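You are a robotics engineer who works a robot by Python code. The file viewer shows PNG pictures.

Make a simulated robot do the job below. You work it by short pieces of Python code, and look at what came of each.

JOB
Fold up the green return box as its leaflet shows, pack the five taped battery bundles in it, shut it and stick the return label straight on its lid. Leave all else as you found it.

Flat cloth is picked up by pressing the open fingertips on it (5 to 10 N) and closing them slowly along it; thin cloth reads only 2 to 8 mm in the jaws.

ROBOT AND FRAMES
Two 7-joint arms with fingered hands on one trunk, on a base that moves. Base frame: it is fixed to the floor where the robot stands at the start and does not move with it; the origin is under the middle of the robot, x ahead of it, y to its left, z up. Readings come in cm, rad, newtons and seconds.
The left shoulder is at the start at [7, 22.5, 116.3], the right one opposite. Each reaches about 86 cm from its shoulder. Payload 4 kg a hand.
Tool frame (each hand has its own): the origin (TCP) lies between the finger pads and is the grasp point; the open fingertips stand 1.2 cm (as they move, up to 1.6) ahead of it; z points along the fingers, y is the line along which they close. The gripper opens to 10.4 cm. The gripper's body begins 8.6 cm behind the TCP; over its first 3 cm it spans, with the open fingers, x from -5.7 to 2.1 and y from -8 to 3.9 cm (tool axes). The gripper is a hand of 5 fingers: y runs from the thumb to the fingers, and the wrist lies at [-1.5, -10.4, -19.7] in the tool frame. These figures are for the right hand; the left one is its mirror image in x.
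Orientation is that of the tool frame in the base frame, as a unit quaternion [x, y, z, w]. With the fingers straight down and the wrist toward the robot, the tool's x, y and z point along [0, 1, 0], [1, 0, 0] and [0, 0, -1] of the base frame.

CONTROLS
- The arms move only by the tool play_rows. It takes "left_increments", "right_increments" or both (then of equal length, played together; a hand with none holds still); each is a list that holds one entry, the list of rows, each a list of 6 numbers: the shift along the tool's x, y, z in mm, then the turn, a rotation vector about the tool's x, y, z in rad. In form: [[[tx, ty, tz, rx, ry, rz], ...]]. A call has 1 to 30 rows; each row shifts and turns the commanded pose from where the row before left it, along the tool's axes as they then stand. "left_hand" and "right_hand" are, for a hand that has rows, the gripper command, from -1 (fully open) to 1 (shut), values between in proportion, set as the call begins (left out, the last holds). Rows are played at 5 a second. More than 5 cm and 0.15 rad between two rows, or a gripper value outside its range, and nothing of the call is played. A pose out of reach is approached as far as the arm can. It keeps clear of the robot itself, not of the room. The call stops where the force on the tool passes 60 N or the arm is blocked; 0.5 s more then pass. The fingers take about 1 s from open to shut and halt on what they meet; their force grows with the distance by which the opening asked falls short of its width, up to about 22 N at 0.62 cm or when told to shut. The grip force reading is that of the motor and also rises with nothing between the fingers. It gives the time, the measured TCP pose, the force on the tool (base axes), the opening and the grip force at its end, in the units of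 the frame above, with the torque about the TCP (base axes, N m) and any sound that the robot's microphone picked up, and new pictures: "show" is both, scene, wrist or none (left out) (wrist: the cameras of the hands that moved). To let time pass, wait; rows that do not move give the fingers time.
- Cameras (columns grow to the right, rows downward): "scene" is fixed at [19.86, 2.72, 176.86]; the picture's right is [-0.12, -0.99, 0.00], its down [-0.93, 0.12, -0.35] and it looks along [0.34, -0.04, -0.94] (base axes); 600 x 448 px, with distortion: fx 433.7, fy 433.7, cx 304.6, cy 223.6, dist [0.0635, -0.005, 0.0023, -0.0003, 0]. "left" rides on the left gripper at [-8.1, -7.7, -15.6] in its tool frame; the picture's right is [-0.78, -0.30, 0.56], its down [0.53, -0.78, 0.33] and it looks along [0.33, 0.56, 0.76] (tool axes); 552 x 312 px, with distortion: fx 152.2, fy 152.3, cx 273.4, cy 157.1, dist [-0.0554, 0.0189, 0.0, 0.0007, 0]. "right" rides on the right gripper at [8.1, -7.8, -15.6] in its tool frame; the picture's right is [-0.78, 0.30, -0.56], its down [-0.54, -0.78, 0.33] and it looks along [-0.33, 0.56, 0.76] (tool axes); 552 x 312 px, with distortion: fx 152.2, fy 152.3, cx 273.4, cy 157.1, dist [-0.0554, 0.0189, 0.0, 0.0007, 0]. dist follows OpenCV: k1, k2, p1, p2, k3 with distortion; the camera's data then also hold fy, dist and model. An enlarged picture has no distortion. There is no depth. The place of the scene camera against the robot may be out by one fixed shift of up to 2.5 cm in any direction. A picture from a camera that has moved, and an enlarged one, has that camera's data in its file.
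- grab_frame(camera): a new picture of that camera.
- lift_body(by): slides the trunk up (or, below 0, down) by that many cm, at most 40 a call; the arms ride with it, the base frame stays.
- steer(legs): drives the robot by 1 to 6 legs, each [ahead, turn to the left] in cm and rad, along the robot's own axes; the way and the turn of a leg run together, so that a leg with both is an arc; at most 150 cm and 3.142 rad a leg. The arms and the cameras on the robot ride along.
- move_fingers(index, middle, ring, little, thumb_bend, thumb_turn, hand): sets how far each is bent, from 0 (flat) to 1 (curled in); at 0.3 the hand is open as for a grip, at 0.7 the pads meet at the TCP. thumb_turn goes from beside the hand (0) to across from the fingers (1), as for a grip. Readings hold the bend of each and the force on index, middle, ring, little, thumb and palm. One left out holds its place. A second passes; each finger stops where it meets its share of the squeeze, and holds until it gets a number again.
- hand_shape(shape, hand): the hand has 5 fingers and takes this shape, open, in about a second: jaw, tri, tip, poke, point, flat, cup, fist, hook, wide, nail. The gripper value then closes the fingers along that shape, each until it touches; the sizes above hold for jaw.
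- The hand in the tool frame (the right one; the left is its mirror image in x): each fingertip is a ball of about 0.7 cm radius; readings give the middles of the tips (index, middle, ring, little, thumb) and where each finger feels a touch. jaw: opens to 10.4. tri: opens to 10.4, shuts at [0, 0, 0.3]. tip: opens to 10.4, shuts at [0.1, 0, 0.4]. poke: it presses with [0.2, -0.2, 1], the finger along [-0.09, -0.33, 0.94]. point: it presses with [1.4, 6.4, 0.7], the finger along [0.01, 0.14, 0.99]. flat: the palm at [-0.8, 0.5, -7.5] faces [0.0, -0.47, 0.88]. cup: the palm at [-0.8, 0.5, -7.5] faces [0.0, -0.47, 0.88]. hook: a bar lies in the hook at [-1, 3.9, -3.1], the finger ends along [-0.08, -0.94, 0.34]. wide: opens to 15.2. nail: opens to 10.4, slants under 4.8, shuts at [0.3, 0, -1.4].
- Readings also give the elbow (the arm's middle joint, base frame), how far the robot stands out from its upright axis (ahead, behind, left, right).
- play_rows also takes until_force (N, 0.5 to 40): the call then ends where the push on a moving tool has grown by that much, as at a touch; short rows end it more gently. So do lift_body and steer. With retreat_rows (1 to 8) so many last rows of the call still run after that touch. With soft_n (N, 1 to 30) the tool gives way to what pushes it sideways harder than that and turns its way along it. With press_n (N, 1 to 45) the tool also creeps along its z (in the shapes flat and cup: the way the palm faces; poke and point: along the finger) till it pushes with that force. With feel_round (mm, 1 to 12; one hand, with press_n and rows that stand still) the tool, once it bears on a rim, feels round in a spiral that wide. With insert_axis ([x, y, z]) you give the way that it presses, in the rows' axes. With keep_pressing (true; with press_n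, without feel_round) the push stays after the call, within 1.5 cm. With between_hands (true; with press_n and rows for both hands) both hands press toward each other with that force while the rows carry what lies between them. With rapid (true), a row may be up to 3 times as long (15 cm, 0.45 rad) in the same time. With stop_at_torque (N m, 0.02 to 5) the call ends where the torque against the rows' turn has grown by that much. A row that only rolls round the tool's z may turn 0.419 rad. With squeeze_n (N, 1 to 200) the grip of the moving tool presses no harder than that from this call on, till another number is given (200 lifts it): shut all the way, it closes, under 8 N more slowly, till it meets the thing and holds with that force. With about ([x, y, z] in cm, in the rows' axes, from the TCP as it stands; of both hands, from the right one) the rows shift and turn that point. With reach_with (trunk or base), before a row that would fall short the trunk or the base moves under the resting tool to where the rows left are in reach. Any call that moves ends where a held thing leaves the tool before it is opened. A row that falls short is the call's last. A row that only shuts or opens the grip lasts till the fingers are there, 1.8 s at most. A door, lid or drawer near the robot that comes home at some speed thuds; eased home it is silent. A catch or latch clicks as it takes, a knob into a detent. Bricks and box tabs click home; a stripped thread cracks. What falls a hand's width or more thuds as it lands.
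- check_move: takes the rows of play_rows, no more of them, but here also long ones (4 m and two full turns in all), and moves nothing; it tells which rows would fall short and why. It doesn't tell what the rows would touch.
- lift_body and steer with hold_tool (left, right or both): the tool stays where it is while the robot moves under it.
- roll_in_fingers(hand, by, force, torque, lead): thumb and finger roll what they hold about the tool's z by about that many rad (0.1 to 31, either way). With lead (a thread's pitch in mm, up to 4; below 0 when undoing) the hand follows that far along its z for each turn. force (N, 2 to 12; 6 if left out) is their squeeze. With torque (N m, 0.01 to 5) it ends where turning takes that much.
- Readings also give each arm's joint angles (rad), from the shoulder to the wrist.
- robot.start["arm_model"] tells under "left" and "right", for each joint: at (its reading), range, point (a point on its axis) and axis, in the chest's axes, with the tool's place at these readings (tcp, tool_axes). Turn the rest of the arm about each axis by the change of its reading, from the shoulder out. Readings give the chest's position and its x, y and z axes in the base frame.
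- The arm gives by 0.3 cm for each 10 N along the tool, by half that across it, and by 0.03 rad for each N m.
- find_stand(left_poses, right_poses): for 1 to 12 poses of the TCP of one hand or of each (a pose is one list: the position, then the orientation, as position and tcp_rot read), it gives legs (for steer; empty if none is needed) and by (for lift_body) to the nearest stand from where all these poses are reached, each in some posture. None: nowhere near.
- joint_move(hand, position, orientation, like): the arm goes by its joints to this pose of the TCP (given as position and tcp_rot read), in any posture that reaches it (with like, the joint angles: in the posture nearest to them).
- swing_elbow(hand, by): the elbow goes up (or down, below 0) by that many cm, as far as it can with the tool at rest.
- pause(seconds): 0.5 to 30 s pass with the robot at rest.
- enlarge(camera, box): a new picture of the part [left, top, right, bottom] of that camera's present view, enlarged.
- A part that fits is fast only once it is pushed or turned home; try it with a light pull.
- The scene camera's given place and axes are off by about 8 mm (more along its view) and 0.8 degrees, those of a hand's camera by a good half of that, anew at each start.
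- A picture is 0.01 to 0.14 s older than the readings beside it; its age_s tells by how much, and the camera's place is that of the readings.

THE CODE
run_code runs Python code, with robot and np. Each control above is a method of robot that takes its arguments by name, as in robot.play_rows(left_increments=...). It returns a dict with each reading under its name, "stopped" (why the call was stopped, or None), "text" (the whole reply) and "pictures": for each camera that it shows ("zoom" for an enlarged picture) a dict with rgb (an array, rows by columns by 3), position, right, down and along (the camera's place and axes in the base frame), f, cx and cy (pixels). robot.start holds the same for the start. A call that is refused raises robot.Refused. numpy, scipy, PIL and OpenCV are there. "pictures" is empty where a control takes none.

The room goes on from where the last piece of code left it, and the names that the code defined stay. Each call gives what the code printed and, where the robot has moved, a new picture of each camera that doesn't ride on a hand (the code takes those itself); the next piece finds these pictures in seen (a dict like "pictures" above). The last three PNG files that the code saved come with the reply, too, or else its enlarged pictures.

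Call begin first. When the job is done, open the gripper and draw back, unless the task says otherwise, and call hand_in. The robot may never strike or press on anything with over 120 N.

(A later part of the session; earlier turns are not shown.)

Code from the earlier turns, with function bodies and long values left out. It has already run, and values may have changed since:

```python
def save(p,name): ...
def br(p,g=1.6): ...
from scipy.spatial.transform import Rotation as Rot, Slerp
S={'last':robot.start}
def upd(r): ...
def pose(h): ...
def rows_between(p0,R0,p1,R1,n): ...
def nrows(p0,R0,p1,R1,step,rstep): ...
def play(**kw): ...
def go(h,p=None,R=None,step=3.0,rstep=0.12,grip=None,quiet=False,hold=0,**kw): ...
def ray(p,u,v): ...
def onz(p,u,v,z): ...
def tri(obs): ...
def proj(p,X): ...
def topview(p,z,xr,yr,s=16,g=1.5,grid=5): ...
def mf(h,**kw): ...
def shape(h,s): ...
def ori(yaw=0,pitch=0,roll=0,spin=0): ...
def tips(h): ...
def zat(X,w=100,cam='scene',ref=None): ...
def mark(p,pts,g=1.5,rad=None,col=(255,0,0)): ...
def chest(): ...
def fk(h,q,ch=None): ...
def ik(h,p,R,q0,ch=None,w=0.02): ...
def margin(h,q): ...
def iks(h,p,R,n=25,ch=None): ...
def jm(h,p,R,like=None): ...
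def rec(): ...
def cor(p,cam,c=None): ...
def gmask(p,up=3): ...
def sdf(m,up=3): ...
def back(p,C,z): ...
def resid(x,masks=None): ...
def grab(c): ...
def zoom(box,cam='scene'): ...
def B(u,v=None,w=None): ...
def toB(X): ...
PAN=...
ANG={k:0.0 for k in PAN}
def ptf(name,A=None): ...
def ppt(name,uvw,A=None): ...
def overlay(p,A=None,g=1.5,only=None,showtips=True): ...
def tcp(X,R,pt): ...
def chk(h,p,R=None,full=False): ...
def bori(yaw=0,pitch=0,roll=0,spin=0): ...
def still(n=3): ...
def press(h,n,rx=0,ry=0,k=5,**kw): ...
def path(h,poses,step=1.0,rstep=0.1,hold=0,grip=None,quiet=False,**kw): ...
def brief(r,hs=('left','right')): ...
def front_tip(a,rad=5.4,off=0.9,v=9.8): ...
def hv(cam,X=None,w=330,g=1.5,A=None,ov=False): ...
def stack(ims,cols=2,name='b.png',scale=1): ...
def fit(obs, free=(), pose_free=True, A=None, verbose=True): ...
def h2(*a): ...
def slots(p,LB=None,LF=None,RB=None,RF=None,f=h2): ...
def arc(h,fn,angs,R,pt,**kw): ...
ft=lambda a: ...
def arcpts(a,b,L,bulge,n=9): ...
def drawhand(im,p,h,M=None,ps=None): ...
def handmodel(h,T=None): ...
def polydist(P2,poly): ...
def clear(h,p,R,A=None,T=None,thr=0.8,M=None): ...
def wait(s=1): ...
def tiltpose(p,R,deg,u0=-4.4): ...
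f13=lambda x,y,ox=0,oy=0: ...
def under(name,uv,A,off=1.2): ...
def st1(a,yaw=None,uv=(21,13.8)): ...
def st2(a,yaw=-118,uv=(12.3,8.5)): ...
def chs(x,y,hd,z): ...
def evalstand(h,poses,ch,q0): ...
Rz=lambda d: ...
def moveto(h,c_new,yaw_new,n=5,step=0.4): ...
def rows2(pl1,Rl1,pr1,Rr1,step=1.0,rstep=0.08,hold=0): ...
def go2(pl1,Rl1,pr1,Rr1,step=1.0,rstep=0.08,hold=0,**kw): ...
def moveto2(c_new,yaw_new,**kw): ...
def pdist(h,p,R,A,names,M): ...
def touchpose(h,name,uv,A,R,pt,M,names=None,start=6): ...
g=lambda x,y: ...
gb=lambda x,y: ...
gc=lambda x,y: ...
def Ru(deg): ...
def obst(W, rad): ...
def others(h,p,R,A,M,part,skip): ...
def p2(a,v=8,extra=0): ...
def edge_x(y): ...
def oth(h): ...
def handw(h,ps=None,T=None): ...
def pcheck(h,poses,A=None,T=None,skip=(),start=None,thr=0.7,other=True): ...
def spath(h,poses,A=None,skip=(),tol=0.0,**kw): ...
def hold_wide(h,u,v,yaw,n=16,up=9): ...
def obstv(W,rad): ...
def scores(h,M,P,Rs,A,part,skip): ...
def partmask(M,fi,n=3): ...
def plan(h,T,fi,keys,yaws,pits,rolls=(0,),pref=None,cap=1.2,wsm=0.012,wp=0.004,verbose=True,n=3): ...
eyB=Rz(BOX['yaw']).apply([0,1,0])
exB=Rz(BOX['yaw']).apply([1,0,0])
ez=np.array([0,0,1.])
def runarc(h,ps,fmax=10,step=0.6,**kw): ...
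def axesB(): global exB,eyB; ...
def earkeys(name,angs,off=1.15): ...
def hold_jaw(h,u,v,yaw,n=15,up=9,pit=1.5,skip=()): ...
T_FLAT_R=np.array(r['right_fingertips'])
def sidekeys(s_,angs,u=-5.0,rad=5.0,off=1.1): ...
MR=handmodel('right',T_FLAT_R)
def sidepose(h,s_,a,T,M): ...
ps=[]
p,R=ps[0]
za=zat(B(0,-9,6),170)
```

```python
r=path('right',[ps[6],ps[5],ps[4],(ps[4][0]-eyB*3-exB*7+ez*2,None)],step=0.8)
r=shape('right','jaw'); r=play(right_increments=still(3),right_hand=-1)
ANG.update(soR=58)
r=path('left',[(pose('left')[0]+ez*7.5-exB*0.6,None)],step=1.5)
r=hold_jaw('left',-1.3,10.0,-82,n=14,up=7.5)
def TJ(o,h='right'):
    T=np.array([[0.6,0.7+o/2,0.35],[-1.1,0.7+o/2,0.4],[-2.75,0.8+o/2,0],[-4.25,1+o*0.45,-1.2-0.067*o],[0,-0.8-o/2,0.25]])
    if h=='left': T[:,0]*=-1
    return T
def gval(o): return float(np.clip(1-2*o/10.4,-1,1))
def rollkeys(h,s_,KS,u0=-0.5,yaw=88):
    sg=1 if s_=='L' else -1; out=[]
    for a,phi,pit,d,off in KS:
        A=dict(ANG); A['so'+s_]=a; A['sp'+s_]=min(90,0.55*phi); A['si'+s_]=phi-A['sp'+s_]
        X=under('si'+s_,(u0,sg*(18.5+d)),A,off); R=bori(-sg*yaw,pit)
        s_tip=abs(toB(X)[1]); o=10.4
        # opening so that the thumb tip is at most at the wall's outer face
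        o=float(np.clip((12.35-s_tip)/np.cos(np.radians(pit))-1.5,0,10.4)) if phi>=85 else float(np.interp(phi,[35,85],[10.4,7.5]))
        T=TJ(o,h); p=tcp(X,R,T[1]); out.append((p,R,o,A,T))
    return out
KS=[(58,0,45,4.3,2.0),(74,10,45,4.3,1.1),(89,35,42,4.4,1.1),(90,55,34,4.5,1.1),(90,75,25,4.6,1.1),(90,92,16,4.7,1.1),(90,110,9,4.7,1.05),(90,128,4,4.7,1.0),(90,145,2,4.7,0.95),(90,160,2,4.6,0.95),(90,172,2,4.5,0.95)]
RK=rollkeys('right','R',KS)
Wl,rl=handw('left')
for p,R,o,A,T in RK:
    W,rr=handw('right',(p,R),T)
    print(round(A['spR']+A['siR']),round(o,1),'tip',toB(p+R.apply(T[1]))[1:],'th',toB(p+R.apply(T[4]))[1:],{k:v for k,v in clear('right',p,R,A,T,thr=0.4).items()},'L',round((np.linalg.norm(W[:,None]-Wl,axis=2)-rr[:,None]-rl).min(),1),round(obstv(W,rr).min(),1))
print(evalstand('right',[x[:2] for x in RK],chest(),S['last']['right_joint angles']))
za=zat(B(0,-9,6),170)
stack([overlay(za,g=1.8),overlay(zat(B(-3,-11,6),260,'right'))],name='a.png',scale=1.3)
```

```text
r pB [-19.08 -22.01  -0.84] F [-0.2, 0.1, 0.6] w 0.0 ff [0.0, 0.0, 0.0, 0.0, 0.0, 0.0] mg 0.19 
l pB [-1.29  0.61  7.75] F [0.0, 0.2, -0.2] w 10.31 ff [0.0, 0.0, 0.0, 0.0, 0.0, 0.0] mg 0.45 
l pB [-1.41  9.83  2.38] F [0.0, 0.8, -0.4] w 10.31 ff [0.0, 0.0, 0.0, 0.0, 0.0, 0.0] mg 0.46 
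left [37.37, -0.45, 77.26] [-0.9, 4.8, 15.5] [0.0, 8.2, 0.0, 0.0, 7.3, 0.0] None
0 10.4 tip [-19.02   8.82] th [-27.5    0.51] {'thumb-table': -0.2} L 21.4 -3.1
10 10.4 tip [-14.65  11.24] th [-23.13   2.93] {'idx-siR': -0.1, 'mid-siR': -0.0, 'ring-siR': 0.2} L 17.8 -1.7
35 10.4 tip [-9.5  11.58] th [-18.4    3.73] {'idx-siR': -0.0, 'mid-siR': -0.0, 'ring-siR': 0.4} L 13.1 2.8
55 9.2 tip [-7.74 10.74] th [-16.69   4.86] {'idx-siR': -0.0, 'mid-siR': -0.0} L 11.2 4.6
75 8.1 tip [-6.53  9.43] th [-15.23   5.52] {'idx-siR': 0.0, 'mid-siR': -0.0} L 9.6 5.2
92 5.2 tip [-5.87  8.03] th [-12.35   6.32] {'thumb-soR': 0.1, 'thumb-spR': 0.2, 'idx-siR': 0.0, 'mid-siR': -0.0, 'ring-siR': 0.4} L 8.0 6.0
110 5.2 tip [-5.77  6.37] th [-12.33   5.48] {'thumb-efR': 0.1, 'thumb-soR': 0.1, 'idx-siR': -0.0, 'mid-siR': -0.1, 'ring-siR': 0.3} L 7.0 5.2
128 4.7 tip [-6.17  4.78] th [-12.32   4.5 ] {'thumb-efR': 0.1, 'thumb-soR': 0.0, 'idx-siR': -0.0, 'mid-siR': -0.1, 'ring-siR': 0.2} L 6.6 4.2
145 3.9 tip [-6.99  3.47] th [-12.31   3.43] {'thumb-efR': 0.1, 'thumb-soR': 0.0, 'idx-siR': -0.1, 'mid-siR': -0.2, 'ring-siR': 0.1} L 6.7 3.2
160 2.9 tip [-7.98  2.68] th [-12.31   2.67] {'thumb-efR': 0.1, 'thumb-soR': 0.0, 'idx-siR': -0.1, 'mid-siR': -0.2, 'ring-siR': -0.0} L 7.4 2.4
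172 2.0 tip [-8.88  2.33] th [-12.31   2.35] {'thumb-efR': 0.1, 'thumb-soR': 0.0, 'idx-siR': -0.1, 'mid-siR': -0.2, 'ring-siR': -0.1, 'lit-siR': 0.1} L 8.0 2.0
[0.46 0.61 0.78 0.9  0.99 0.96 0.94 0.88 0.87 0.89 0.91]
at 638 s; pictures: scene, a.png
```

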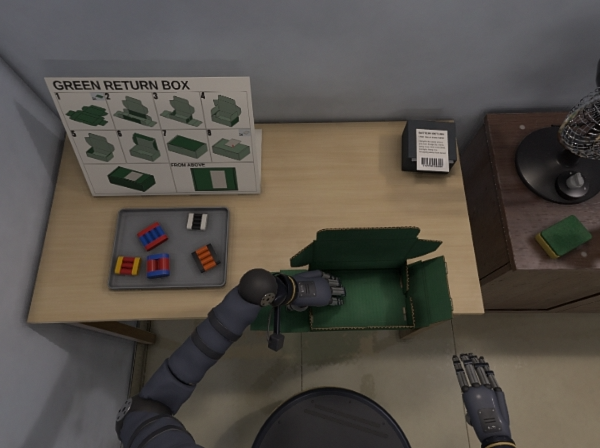

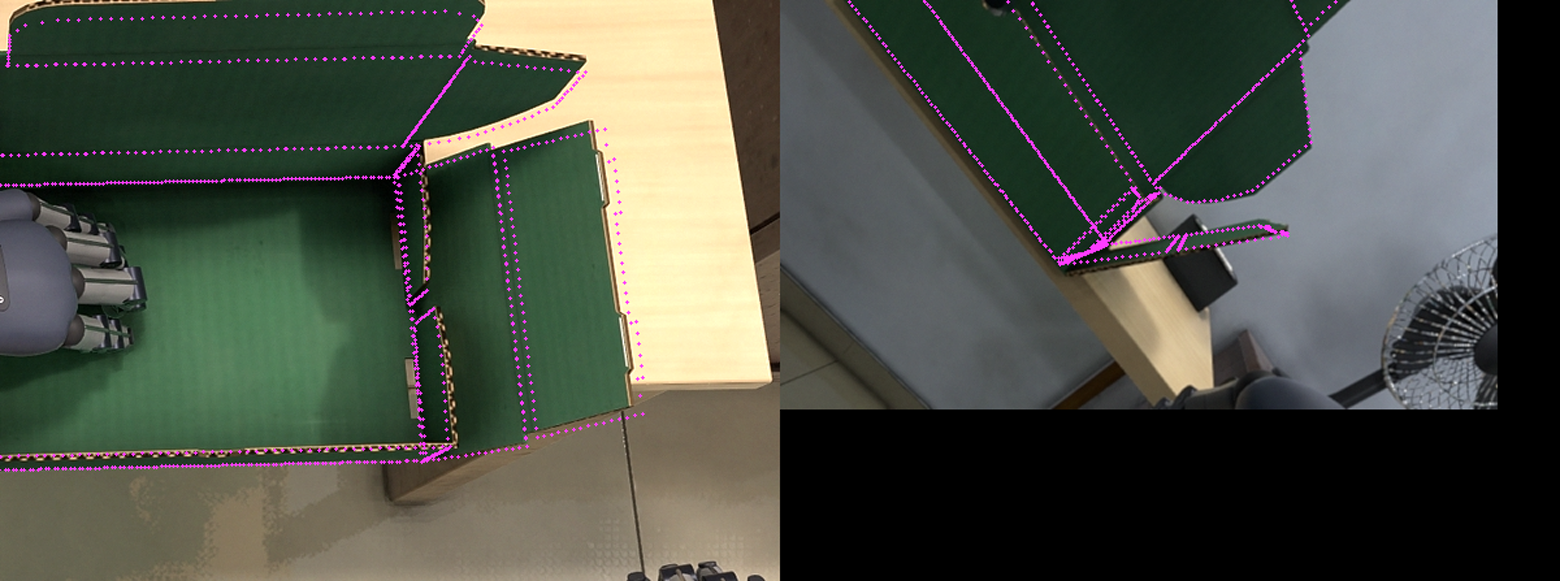

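```python
ANG.update(soR=61)
def rollkeys(h,s_,KS,u0=-0.5,yaw=88):
    sg=1 if s_=='L' else -1; out=[]
    for a,phi,pit,d,off,o in KS:
        A=dict(ANG); A['so'+s_]=a; A['sp'+s_]=min(90,0.55*phi); A['si'+s_]=phi-A['sp'+s_]
        X=under('si'+s_,(u0,sg*(18.5+d)),A,off); R=bori(-sg*yaw,pit)
        T=TJ(o,h); p=tcp(X,R,T[1]); out.append((p,R,o,A,T))
    return out
KS=[(61,0,34,4.3,2.2,5.7),(74,8,36,4.3,1.1,5.7),(89,33,38,4.4,1.1,5.7),(90,55,36,4.5,1.1,5.7),(90,75,30,4.6,1.1,5.7),(90,92,22,4.7,1.1,5.7),(90,110,15,4.7,1.05,5.7),(90,128,8,4.7,1.0,4.9),(90,145,4,4.7,0.95,4.0),(90,160,2,4.6,0.95,3.0),(90,172,2,4.5,0.95,2.1)]
RK=rollkeys('right','R',KS)
for p,R,o,A,T in RK[:8]:
    W,rr=handw('right',(p,R),T)
    print(round(A['spR']+A['siR']),'tip',toB(p+R.apply(T[1]))[1:],'th',toB(p+R.apply(T[4]))[1:],{k:v for k,v in clear('right',p,R,A,T,thr=0.4).items() if 'siR' not in k},round(obstv(W,rr).min(),1),p+R.apply([-1.5,-10.4,-19.7]))
p,R=RK[0][:2]
r=play(right_increments=still(3),right_hand=gval(5.7))
r=spath('right',[(pose('right')[0]+ez*9,None),(p-exB*8-eyB*2+ez*2,bori(60,28)),(p-eyB*1.5,R),(p,R)],step=1.5)
print(r['right_fingertips'],r['right_joint angles'],r['right_elbow'])
ok=runarc('right',[x[:2] for x in RK[1:4]],fmax=8,step=0.5)
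za=zat(B(0,-9,6),170)
stack([overlay(za,RK[3][3],g=1.8),overlay(zat(B(-3,-9,8),260,'right'),RK[3][3]),overlay(zat(B(-3,-9,6),200,'left'),RK[3][3])],name='a.png',scale=1.3)
```

```text
0 tip [-18.72   9.12] th [-24.73   5.22] {} -2.5 [ 33.06 -51.75  94.16]
8 tip [-14.81  11.18] th [-20.68   7.07] {} 0.2 [ 33.39 -48.15  95.41]
33 tip [-9.66 11.63] th [-15.38   7.32] {} 4.7 [ 33.83 -43.28  95.05]
55 tip [-7.74 10.74] th [-13.61   6.63] {} 6.3 [ 34.05 -41.11  94.97]
75 tip [-6.53  9.43] th [-12.8    5.96] {} 5.7 [ 34.28 -38.94  96.03]
92 tip [-5.87  8.03] th [-12.56   5.47] {'thumb-efR': 0.3, 'thumb-soR': 0.3} 5.2 [ 34.56 -36.63  97.61]
110 tip [-5.77  6.37] th [-12.72   4.66] {} 4.4 [ 34.8  -34.75  98.35]
128 tip [-6.17  4.78] th [-12.49   4.04] {'thumb-efR': 0.2, 'thumb-soR': 0.2} 3.8 [ 35.07 -32.72  98.97]
  clearance {'mid-siR': -0.5, 'ring-siR': -0.1, 'idx-siR': 0.1}
Traceback (most recent call last):
  File "code78", line 17, in <module>
    r=spath('right',[(pose('right')[0]+ez*9,None),(p-exB*8-eyB*2+ez*2,bori(60,28)),(p-eyB*1.5,R),(p,R)],step=1.5)
  File "code62", line 23, in spath
    if w and min(w.values())<tol: raise RuntimeError('path blocked')
                                  ^^^^^^^^^^^^^^^^^^^^^^^^^^^^^^^^^^
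RuntimeError: path blocked
at 642 s; pictures: scene
```

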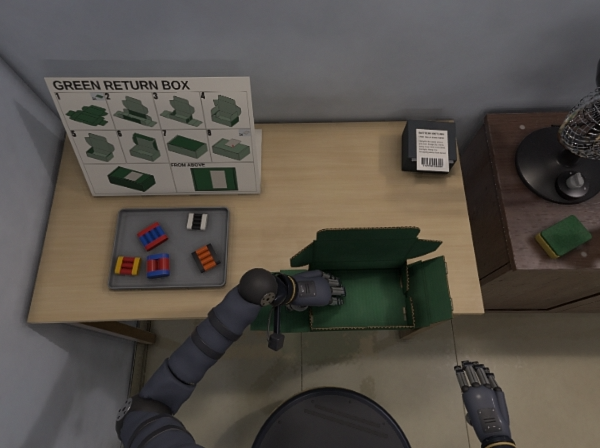

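```python
p,R=RK[0][:2]
r=spath('right',[(pose('right')[0]+ez*6,None),(p-exB*10-eyB*2.5-ez*0.5,bori(70,30)),(p-eyB*1.2-ez*0.5,R),(p,R)],step=1.5)
print(r['right_fingertips'],r['right_joint angles'],r['right_elbow'])
ok=runarc('right',[x[:2] for x in RK[1:4]],fmax=8,step=0.5)
za=zat(B(0,-9,6),170)
stack([overlay(za,RK[3][3],g=1.8),overlay(zat(B(-3,-9,8),260,'right'),RK[3][3]),overlay(zat(B(-3,-9,6),200,'left'),RK[3][3])],name='a.png',scale=1.3)
```

```text
clearance {'mid-siR': -0.5, 'ring-siR': -0.1, 'idx-siR': 0.1}
Traceback (most recent call last):
  File "code79", line 3, in <module>
    r=spath('right',[(pose('right')[0]+ez*6,None),(p-exB*10-eyB*2.5-ez*0.5,bori(70,30)),(p-eyB*1.2-ez*0.5,R),(p,R)],step=1.5)
  File "code62", line 23, in spath
    if w and min(w.values())<tol: raise RuntimeError('path blocked')
                                  ^^^^^^^^^^^^^^^^^^^^^^^^^^^^^^^^^^
RuntimeError: path blocked
at 642 s; pictures: none, as the robot has not moved
```

```python
r=spath('right',[(pose('right')[0]+ez*6,None),(p-exB*10-eyB*2.5-ez*0.5,bori(70,30)),(p-eyB*1.2-ez*0.5,R)],step=1.5)
print(r['right_fingertips'],r['right_joint angles'],r['right_elbow'])
ok=runarc('right',[x[:2] for x in RK[0:4]],fmax=8,step=0.5)
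za=zat(B(0,-9,6),170)
stack([overlay(za,RK[3][3],g=1.8),overlay(zat(B(-3,-9,8),260,'right'),RK[3][3]),overlay(zat(B(-3,-9,6),200,'left'),RK[3][3])],name='a.png',scale=1.3)
```

```text
r pB [ -1.8  -23.1    7.14] F [-0.1, -0.2, -0.7] w 5.69 ff [0.0, 0.0, 0.1, 0.0, 0.0, 0.1] mg 0.72 
[[0.62, 3.47, 0.44], [-1.09, 3.56, 0.4], [-2.69, 3.59, 0.01], [-4.23, 3.83, -1.29], [0.0, -3.55, 0.27]] [1.281, 0.728, -1.847, 1.15, -0.215, 1.243, 1.129] [6.02, -52.93, 108.41]
0 [-0.2, -0.6, -0.4] [0.0, 0.1, 0.0, 0.0, 0.0, 0.0] 
1 [0.6, -0.2, -0.9] [0.0, 0.4, 0.0, 0.0, 0.0, 0.0] 
2 [0.4, -2.3, 0.2] [2.0, 0.0, 0.1, 0.0, 0.0, 0.0] 
3 [-0.5, -1.8, 1.2] [1.9, 0.0, 0.0, 0.1, 0.0, 0.0]
at 659 s; pictures: scene, a.png
```

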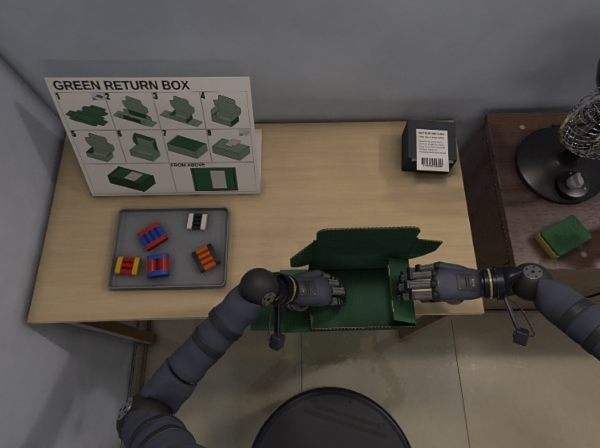

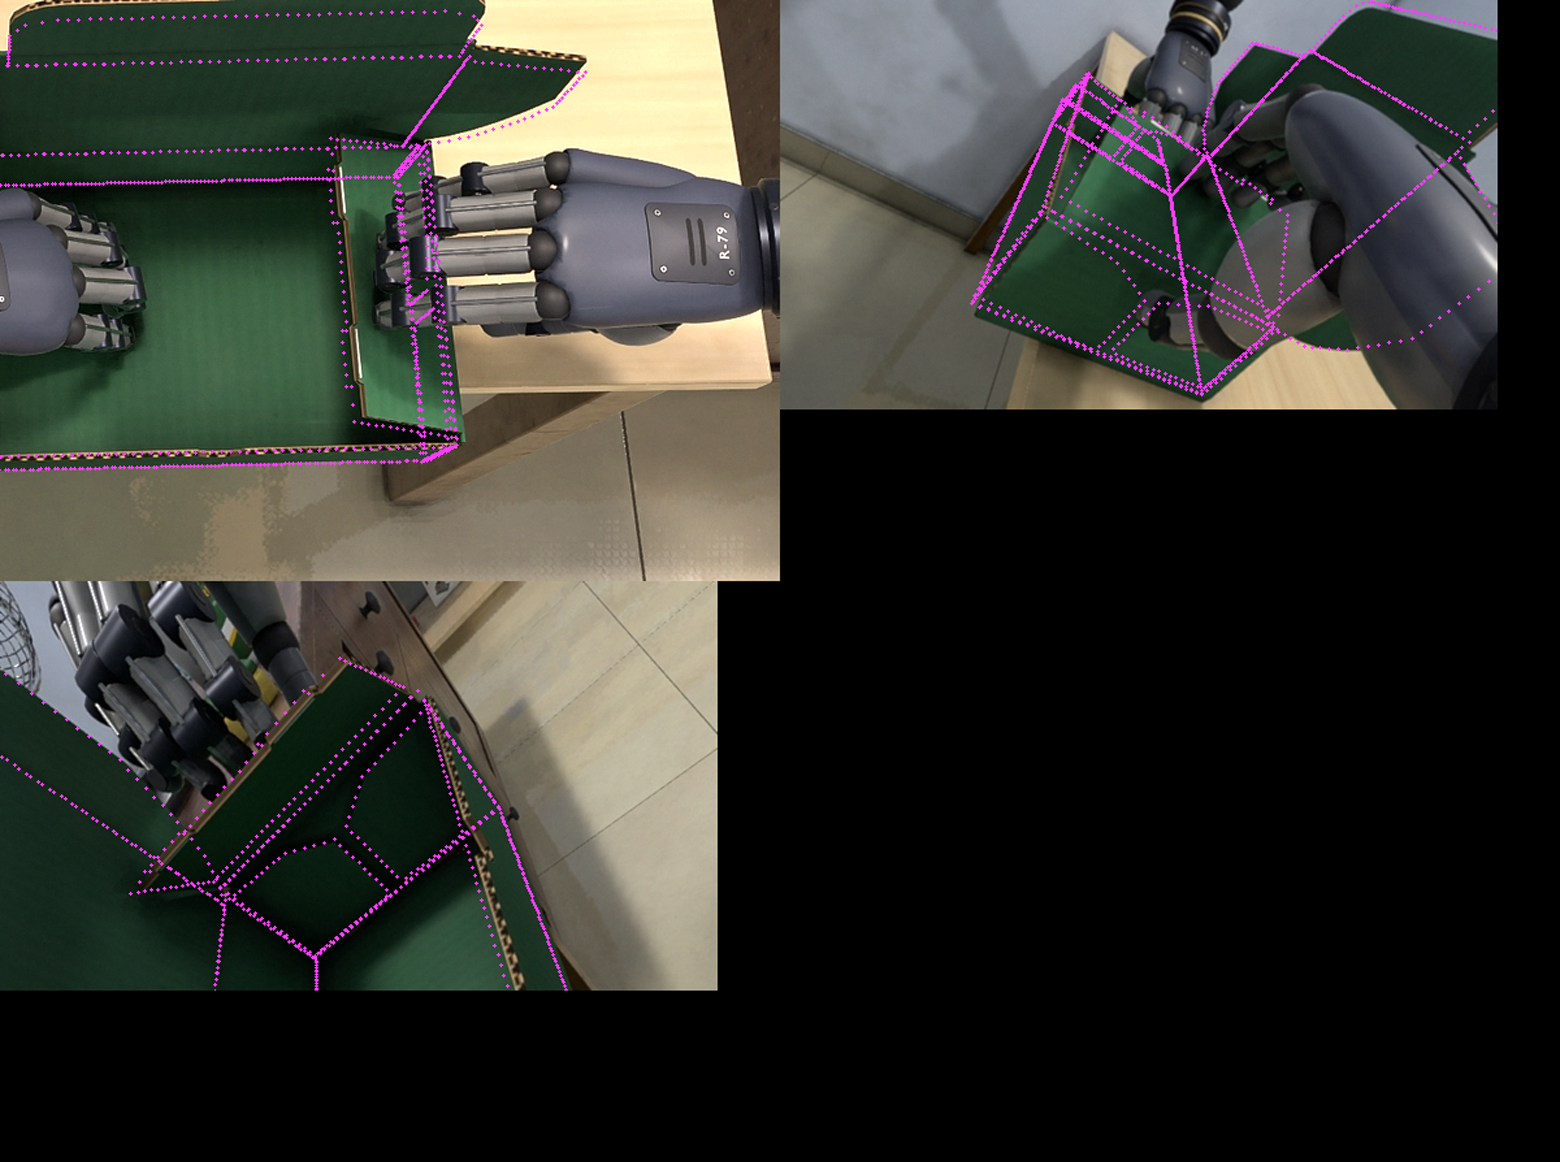

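```python
print(evalstand('right',[x[:2] for x in RK[3:]],chest(),S['last']['right_joint angles']))
ok=runarc('right',[x[:2] for x in RK[4:7]],fmax=8,step=0.5)
def look3(A,sg=-1):
    h='right' if sg<0 else 'left'
    za=zat(B(0,9*sg,5),130); zb=zat(B(-2,9*sg,5),240,h); zc=zat(B(-1,9*sg,4),170,oth(h))
    stack([br(za,1.9),overlay(za,A,g=1.9,only=[k for k in PAN if k[:2] in('so','sp','si')]),br(zb,2.2),br(zc,2.4)],name='a.png',scale=1.3)
    return za,zb,zc
look3(RK[6][3]);
```

```text
[0.71 0.64 0.54 0.44 0.34 0.28 0.25 0.26]
0 [0.7, -1.3, 2.5] [0.0, 2.3, 0.1, 0.0, 0.0, 0.0] 
1 [-0.6, -0.3, 1.0] [0.0, 1.9, 0.1, 0.1, 0.1, 0.0] 
2 [-0.7, 1.1, 0.6] [0.1, 1.8, 0.0, 0.0, 0.0, 0.1]
at 666 s; pictures: scene, a.png
```

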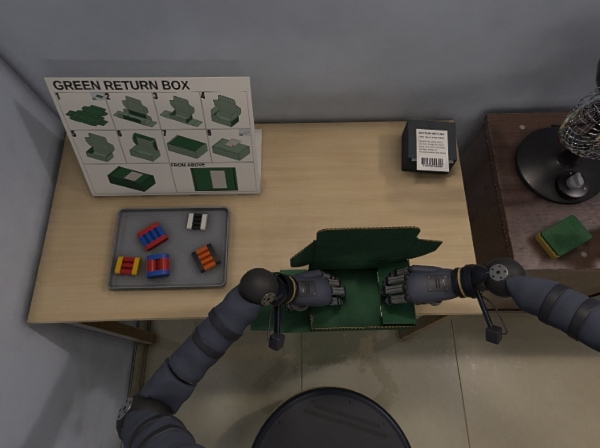

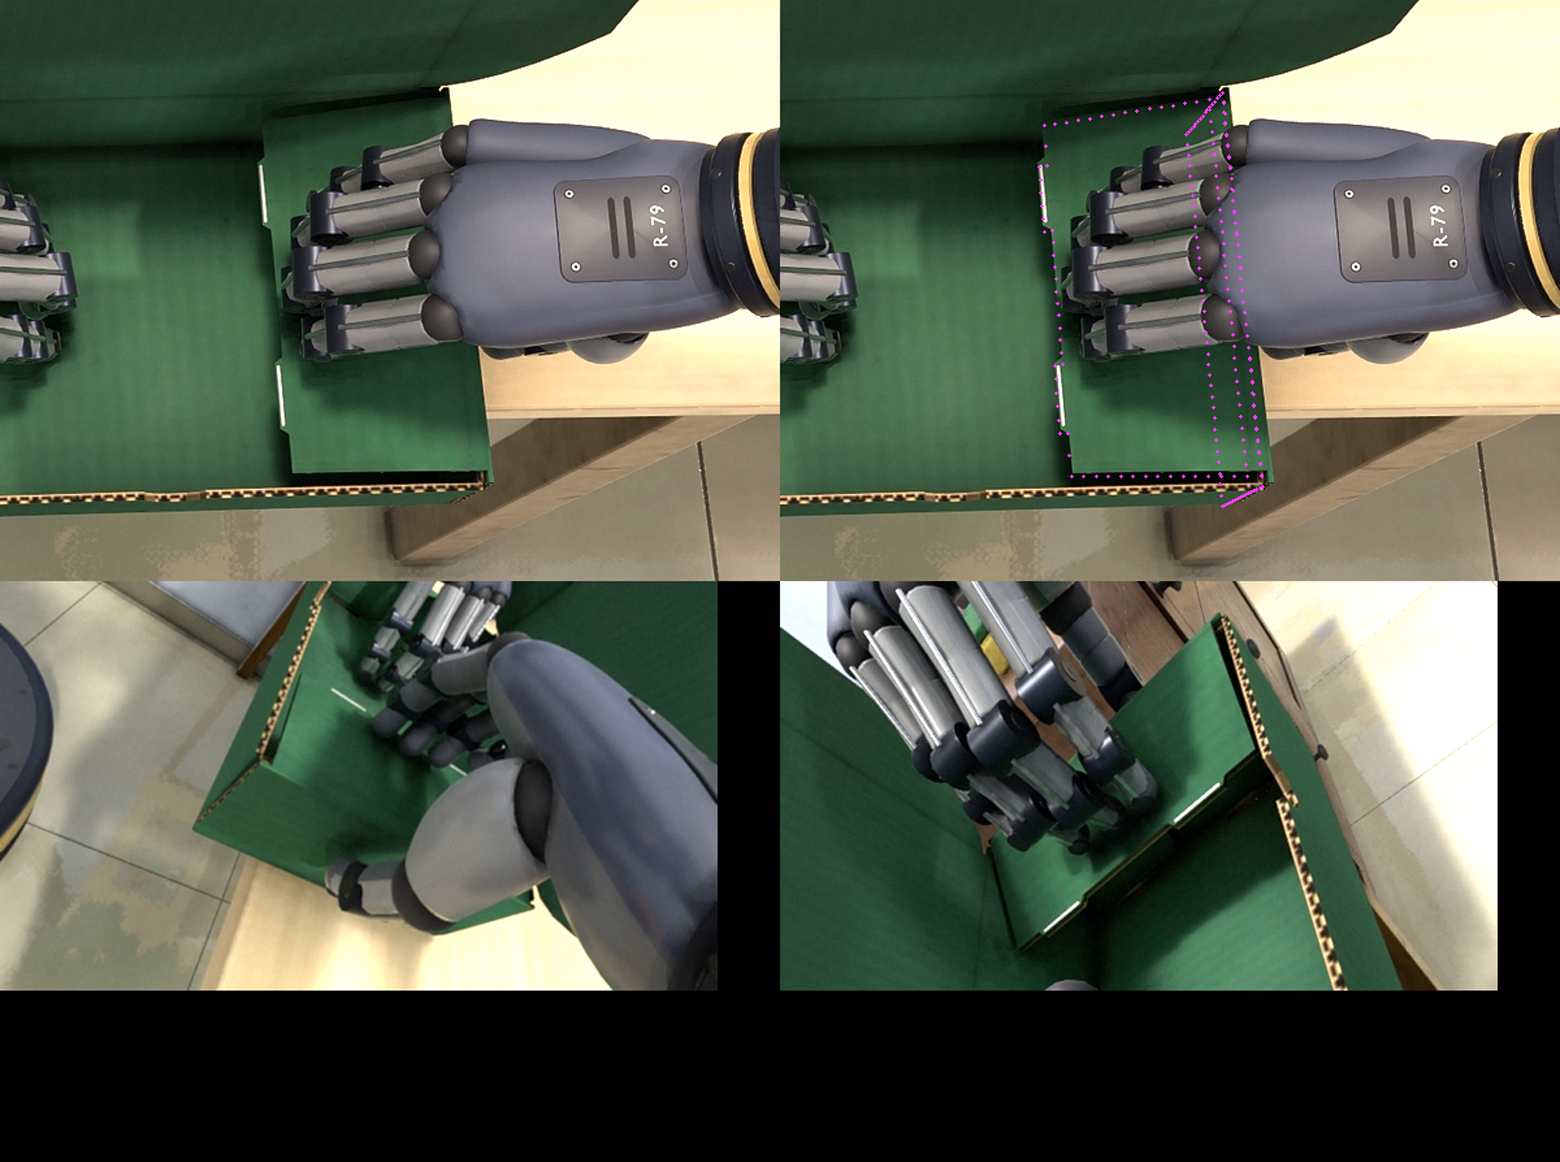

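```python
def rollstep(h,k,RK,**kw):
    p,R,o,A,T=RK[k]
    r=path(h,[(p,R)],step=0.45,rstep=0.05,grip=gval(o),hold=1,quiet=True,**kw)
    print(k,'w',r[h+'_grip_width'],r[h+'_contact_force'],r[h+'_finger forces'],'tip',toB(tips(h)[1])[1:],'th',toB(tips(h)[4])[1:],r['stopped'] or '',[(kk,v) for kk,v in r.items() if kk not in robot.start and not any(s in kk for s in ['joints allow','_touch','mean force','still pressing'])])
    return r
for k in [7,8,9]:
    r=rollstep('right',k,RK,squeeze_n=10)
    if r['stopped'] or max(r['right_finger forces'])>9: break
look3(RK[k][3]);
```

```text
7 w 4.42 [-1.2, -0.5, 1.9] [0.3, 0.5, 0.8, 0.1, 1.9, 0.0] tip [-6.37  4.79] th [-12.04   4.05]  []
8 w 3.72 [0.9, -0.7, 3.2] [0.9, 1.0, 0.2, 0.0, 0.7, 0.0] tip [-7.01  3.76] th [-12.01   3.4 ]  []
9 w 2.84 [-1.1, -1.3, 3.3] [1.3, 1.1, 0.0, 0.0, 3.9, 0.0] tip [-8.27  2.68] th [-12.01   2.59]  []
at 674 s; pictures: scene, a.png
```

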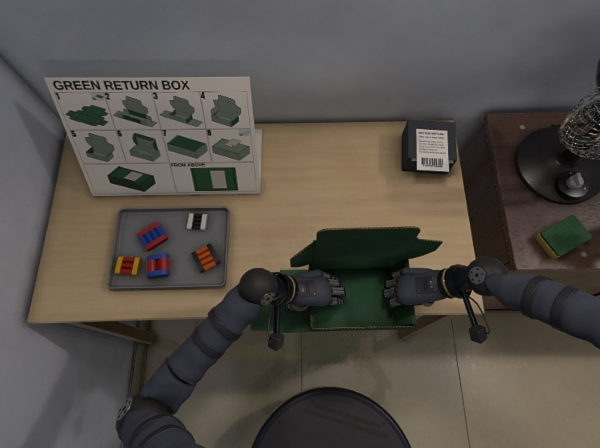

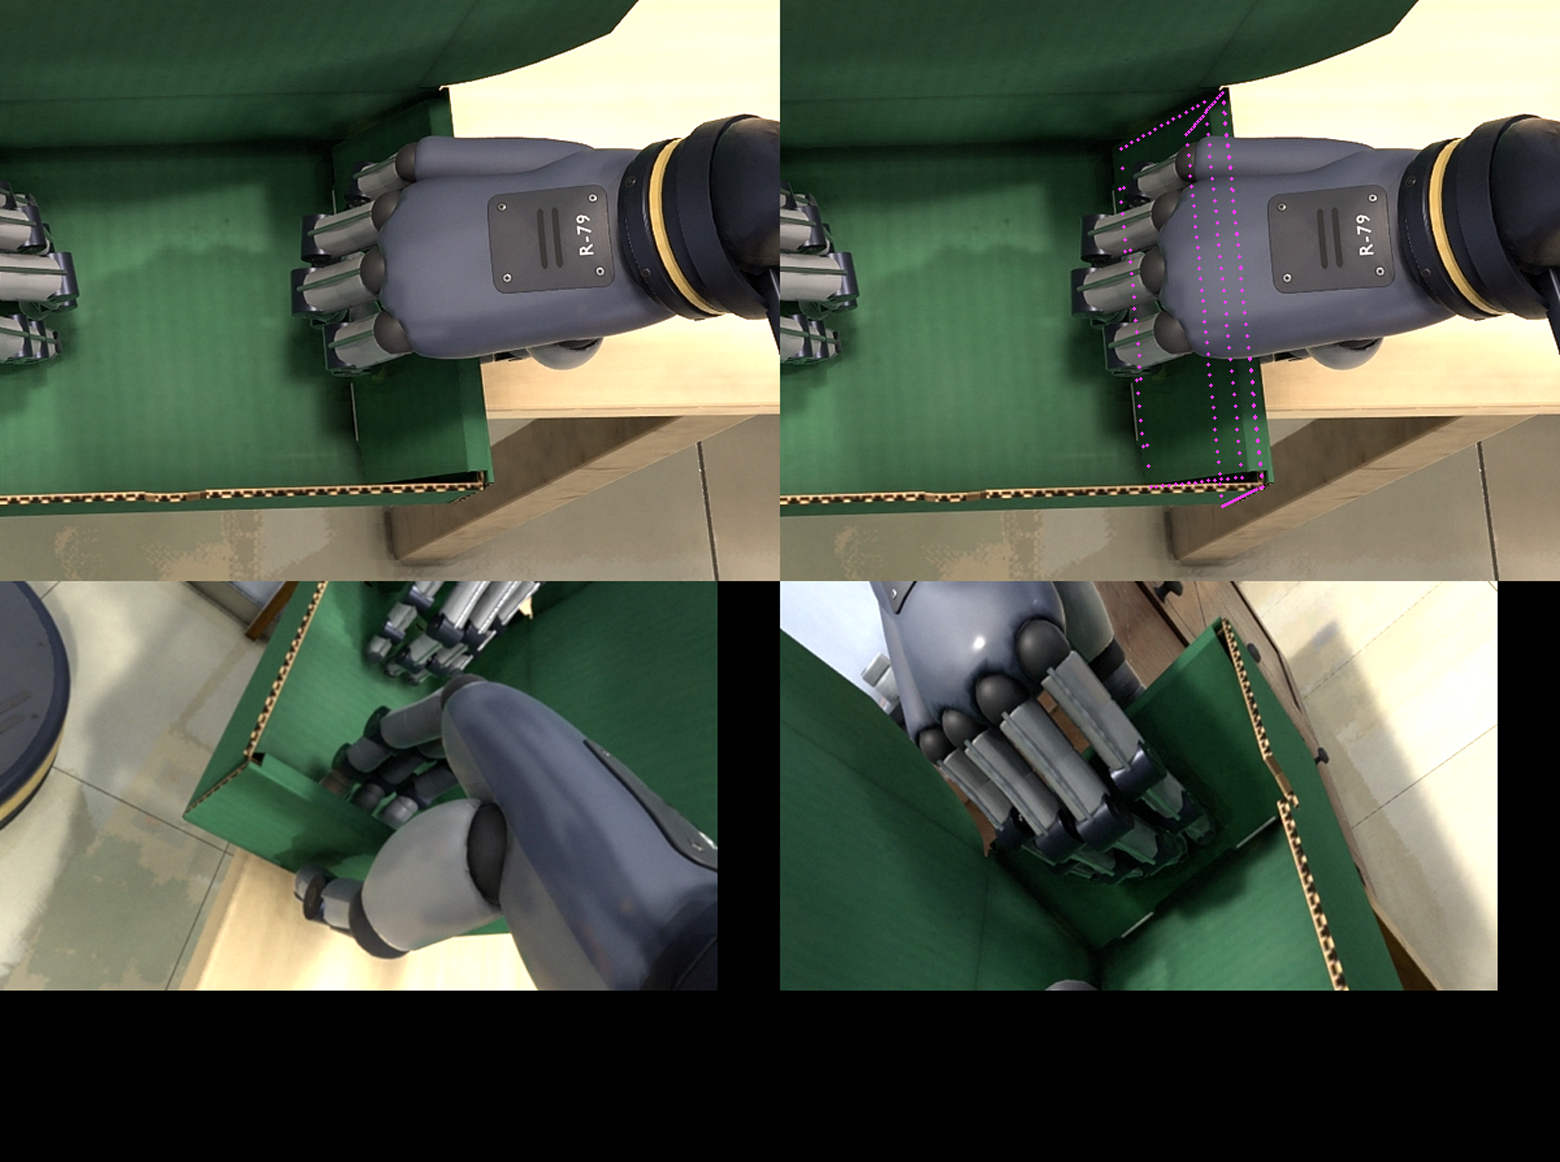

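```python
r=rollstep('right',10,RK,squeeze_n=14)
p,R=pose('right'); pb=toB(p); print(pb)
r=path('right',[(B(pb[0],-10.75,pb[2]),R)],step=0.15,grip=gval(1.2),hold=3,squeeze_n=20); print(r['text'][-300:]); print(toB(tips('right'))[:,1:].ravel())
look3(dict(ANG,soR=90,spR=90,siR=90));
```

```text
10 w 2.31 [1.1, 4.2, 2.4] [7.3, 1.8, 2.7, 0.1, 7.9, 0.0] tip [-8.43  2.44] th [-11.89   2.39]  []
[ -1.59 -10.33   2.64]
r pB [ -1.72 -10.67   2.73] F [1.99, 7.23, 0.36] w 1.96 ff [12.4, 4.6, 3.6, 1.1, 14.0, 0.0] mg 0.28 [[0.58, 1.43, 0.62], [-1.13, 1.38, 0.48], [-2.75, 1.42, 0.31], [-4.24, 1.12, -1.12], [0.0, -0.9, 0.2]]
w a turn about the tool's z of: [3.491, -5.76]
trunk travel left (down, up): [-66.1, 27.9]
robot x, y, heading: [-7.08, -1.11, -0.38]
stands out: [56.2, 27.0, 49.4, 41.3]
chest position: [-7.28, -1.08, 116.55]
chest axes: [[0.9264, -0.3765, 0.0011], [0.3765, 0.9264, -0.0003], [-0.0009, 0.0007, 1.0]]
[ -8.82   2.42  -8.77   2.53  -9.04   2.89  -9.31   4.03 -11.98   2.56]
at 681 s; pictures: scene, a.png
```

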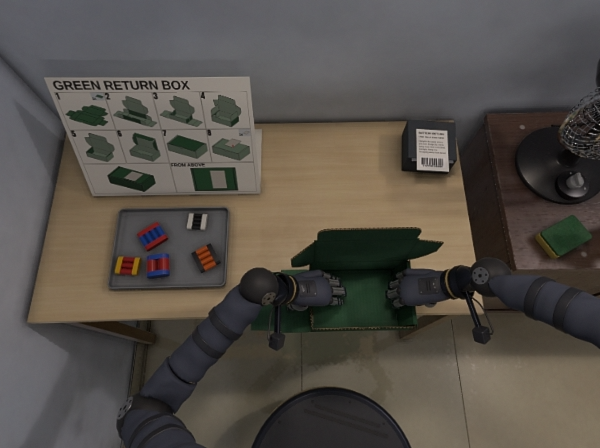

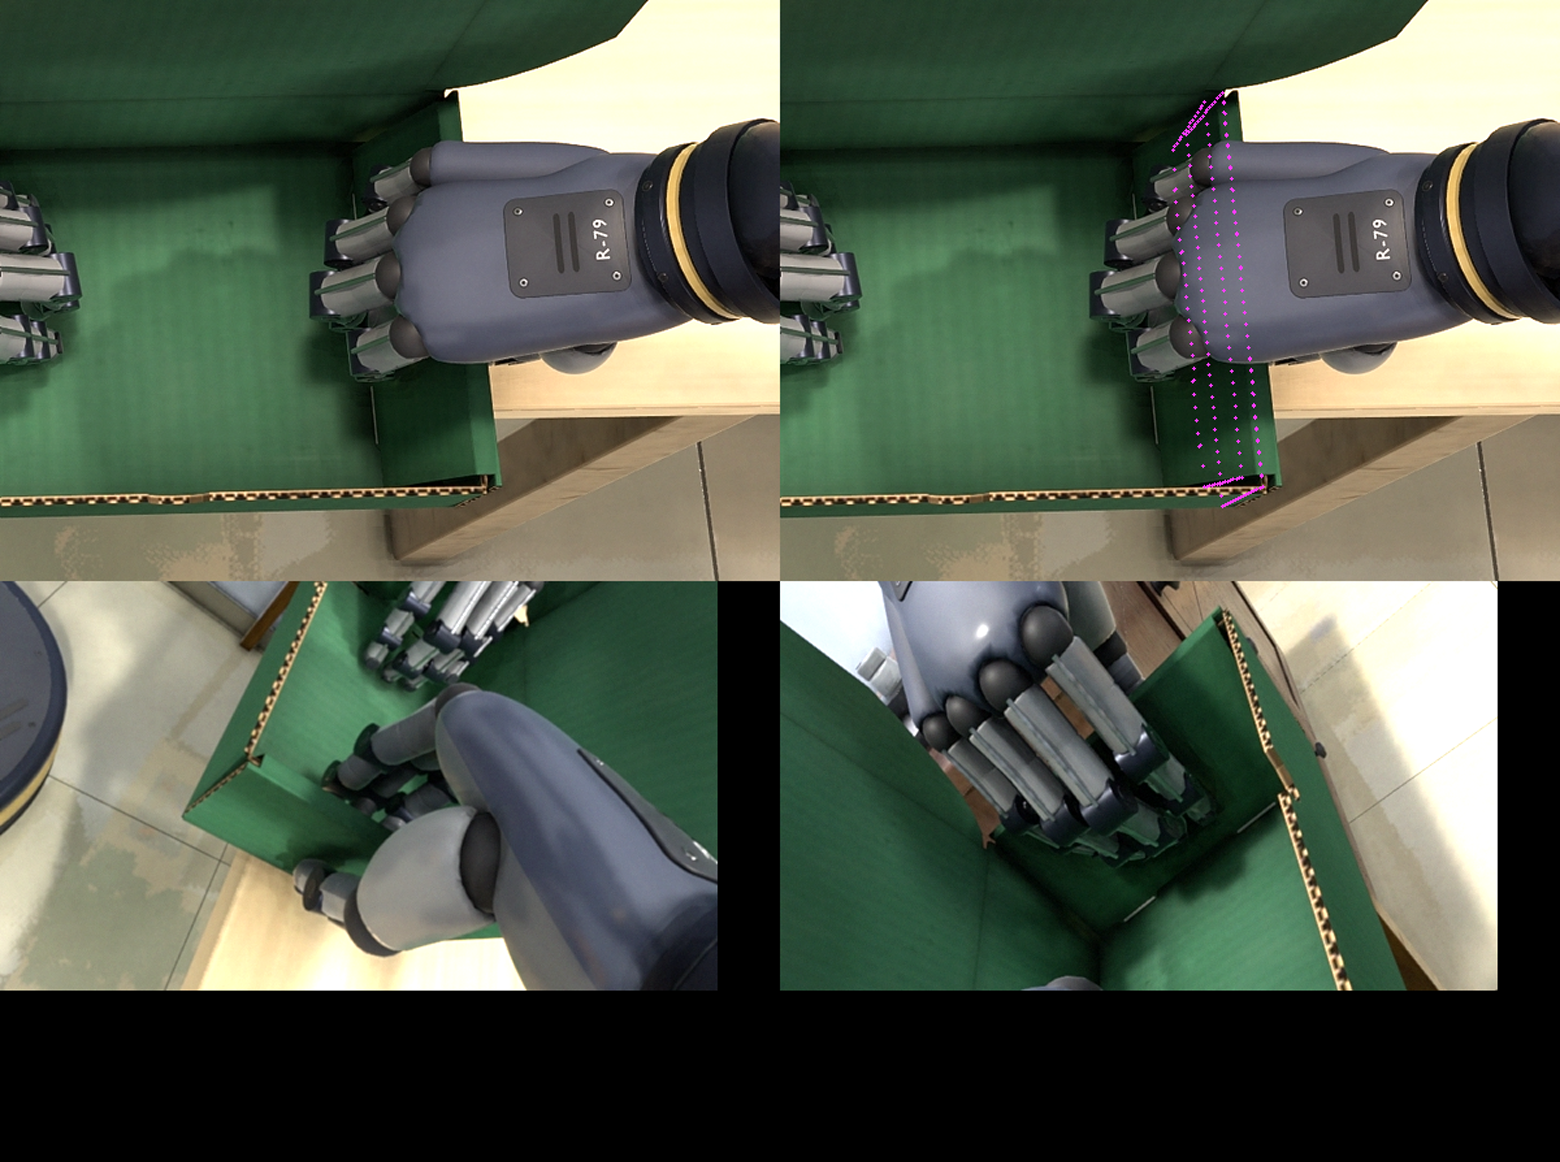

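```python
def extra(r): return [(kk,v) for kk,v in r.items() if kk not in robot.start and not any(s in kk for s in ['joints allow','_touch','mean force','still pressing'])]
p,R=pose('right'); pb=toB(p)
r=path('right',[(B(pb[0],-10.55,pb[2]),R)],step=0.1,grip=1,hold=4,squeeze_n=200); print(toB(tips('right'))[[0,1,4],1:].ravel())
p,R=pose('right')
for dp in [4,8,12]:
    r=path('right',[(p,R*Rot.from_rotvec([-np.radians(dp),0,0]))],step=0.1,rstep=0.02,hold=2); print(toB(tips('right'))[[0,1,4],1:].ravel())
    if r['right_grip_width']<1.3 or extra(r): break
look3(dict(ANG,soR=90,spR=90,siR=90));
```

```text
r pB [ -1.72 -10.81   2.63] F [0.18, 2.91, 1.36] w 1.6 ff [10.6, 3.9, 1.9, 1.8, 15.6, 0.0] mg 0.27 [[0.56, 0.95, 0.37], [-1.11, 0.92, 0.32], [-2.72, 0.94, -0.01], [-4.32, 0.81, -1.17], [-0.07, -0.91, 0.17]]
[ -9.49   2.34  -9.35   2.53 -12.12   2.37]
r pB [ -1.81 -10.95   2.75] F [0.53, -0.21, 1.66] w 1.44 ff [9.0, 2.4, 1.7, 2.2, 16.7, 0.0] mg 0.33 [[0.62, 0.75, 0.35], [-1.1, 0.83, 0.1], [-2.67, 0.86, -0.16], [-4.3, 0.92, -1.16], [0.05, -0.67, 0.1]]
[ -9.74   2.6   -9.5    2.75 -12.08   2.38]
r pB [ -1.77 -11.     2.71] F [-1.31, -5.54, 4.09] w 1.39 ff [7.4, 1.4, 1.0, 2.7, 18.1, 0.1] mg 0.39 [[0.73, 0.61, 0.36], [-1.09, 0.75, 0.1], [-2.66, 0.69, -0.2], [-4.18, 0.92, -1.3], [0.01, -0.61, 0.32]]
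[ -9.93   2.6   -9.85   2.83 -12.     2.29]
r pB [ -1.69 -10.91   2.57] F [-2.66, -8.56, 4.68] w 1.4 ff [6.2, 0.7, 0.9, 3.9, 20.6, 0.1] mg 0.46 [[0.72, 0.4, 0.23], [-1.08, 0.49, 0.06], [-2.67, 0.66, -0.28], [-4.34, 1.01, -1.34], [0.09, -0.65, 0.25]]
[ -9.95   2.51  -9.88   2.76 -11.92   2.2 ]
at 690 s; pictures: scene, a.png
```

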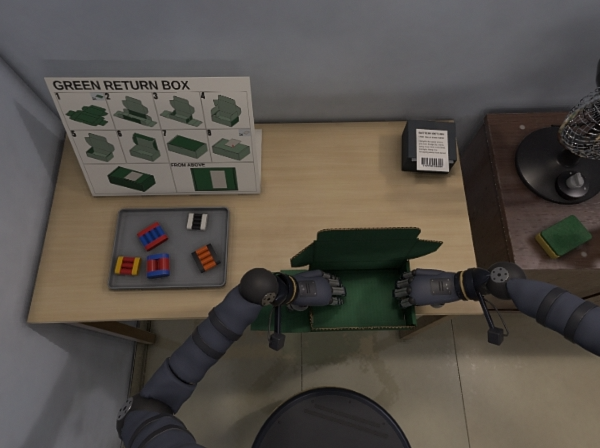

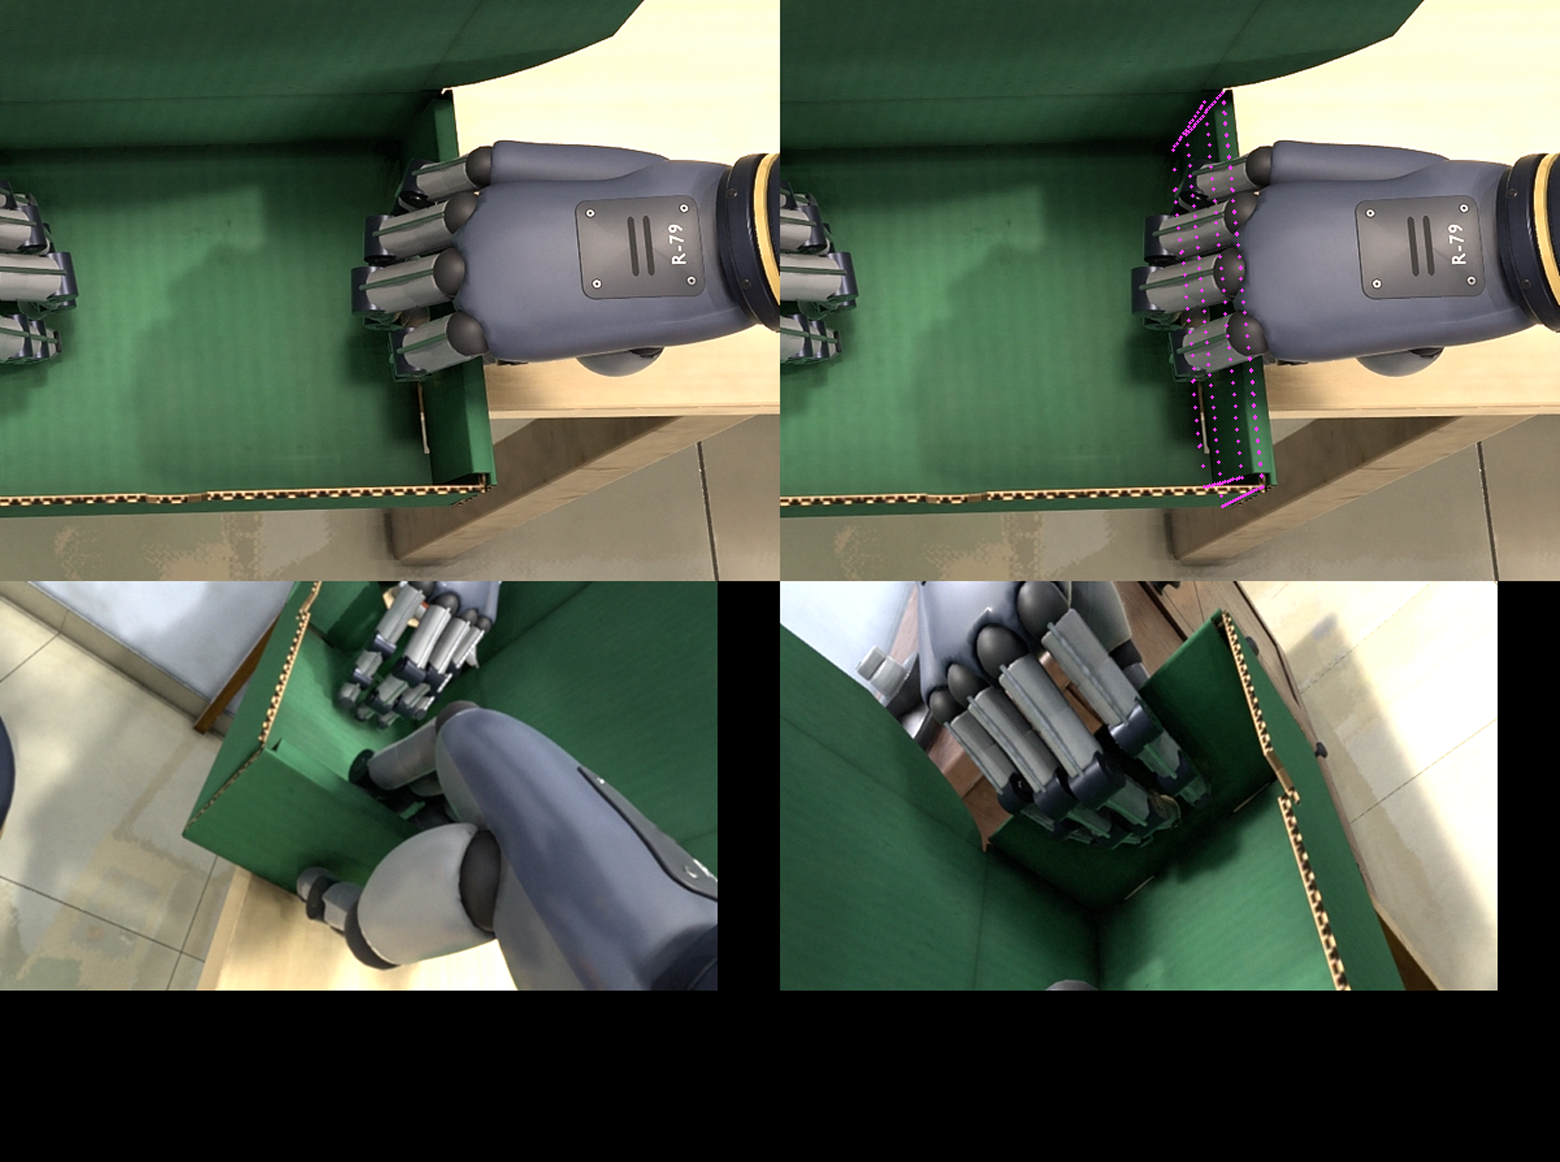

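```python
i0=br(zat(B(-3.7,-10.6,0.5),60),2.3); j0=br(zat(B(3.7,-10.6,0.3),70,'left'),3)
for dp in [8,4,0,-4]:
    r=path('right',[(p,R*Rot.from_rotvec([-np.radians(dp),0,0]))],step=0.1,rstep=0.02,hold=2); print(toB(tips('right'))[[0,1,4],1:].ravel())
stack([i0,j0,br(zat(B(-3.7,-10.6,0.5),60),2.3),br(zat(B(3.7,-10.6,0.3),70,'left'),3)],name='a.png',scale=1.3)
```

```text
r pB [ -1.65 -10.93   2.59] F [-1.0, -7.88, 2.84] w 1.4 ff [4.4, 1.6, 1.8, 2.4, 17.8, 0.0] mg 0.40 [[0.6, 0.29, 0.07], [-1.09, 0.34, -0.08], [-2.83, 0.5, -0.28], [-4.25, 0.67, -1.35], [0.03, -0.68, 0.27]]
[-10.1    2.59 -10.04   2.84 -12.02   2.24]
r pB [ -1.75 -10.68   2.55] F [-0.55, -9.13, 1.84] w 1.29 ff [3.6, 1.1, 1.3, 1.1, 16.5, 0.0] mg 0.33 [[0.56, 0.36, 0.17], [-1.12, 0.26, -0.05], [-2.7, 0.42, -0.18], [-4.27, 0.6, -1.28], [0.04, -0.74, 0.19]]
[ -9.89   2.41  -9.76   2.63 -11.89   2.28]
r pB [ -1.75 -10.66   2.59] F [-0.74, -6.14, 2.37] w 0.91 ff [5.8, 3.5, 1.1, 1.7, 17.9, 0.0] mg 0.28 [[0.61, 0.23, 0.36], [-1.07, 0.29, -0.05], [-2.67, 0.42, -0.16], [-4.36, 0.47, -1.28], [0.03, -0.72, 0.33]]
[ -9.92   2.39  -9.9    2.49 -11.89   2.4 ]
r pB [ -1.73 -10.66   2.6 ] F [-0.38, -2.83, 0.0] w 0.91 ff [6.1, 3.6, 1.5, 1.5, 15.7, 0.0] mg 0.21 [[0.63, 0.3, 0.29], [-1.06, 0.3, 0.14], [-2.72, 0.37, -0.09], [-4.27, 0.44, -1.3], [-0.02, -0.73, 0.18]]
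[ -9.95   2.34  -9.97   2.52 -11.91   2.5 ]
at 700 s; pictures: scene, a.png
```

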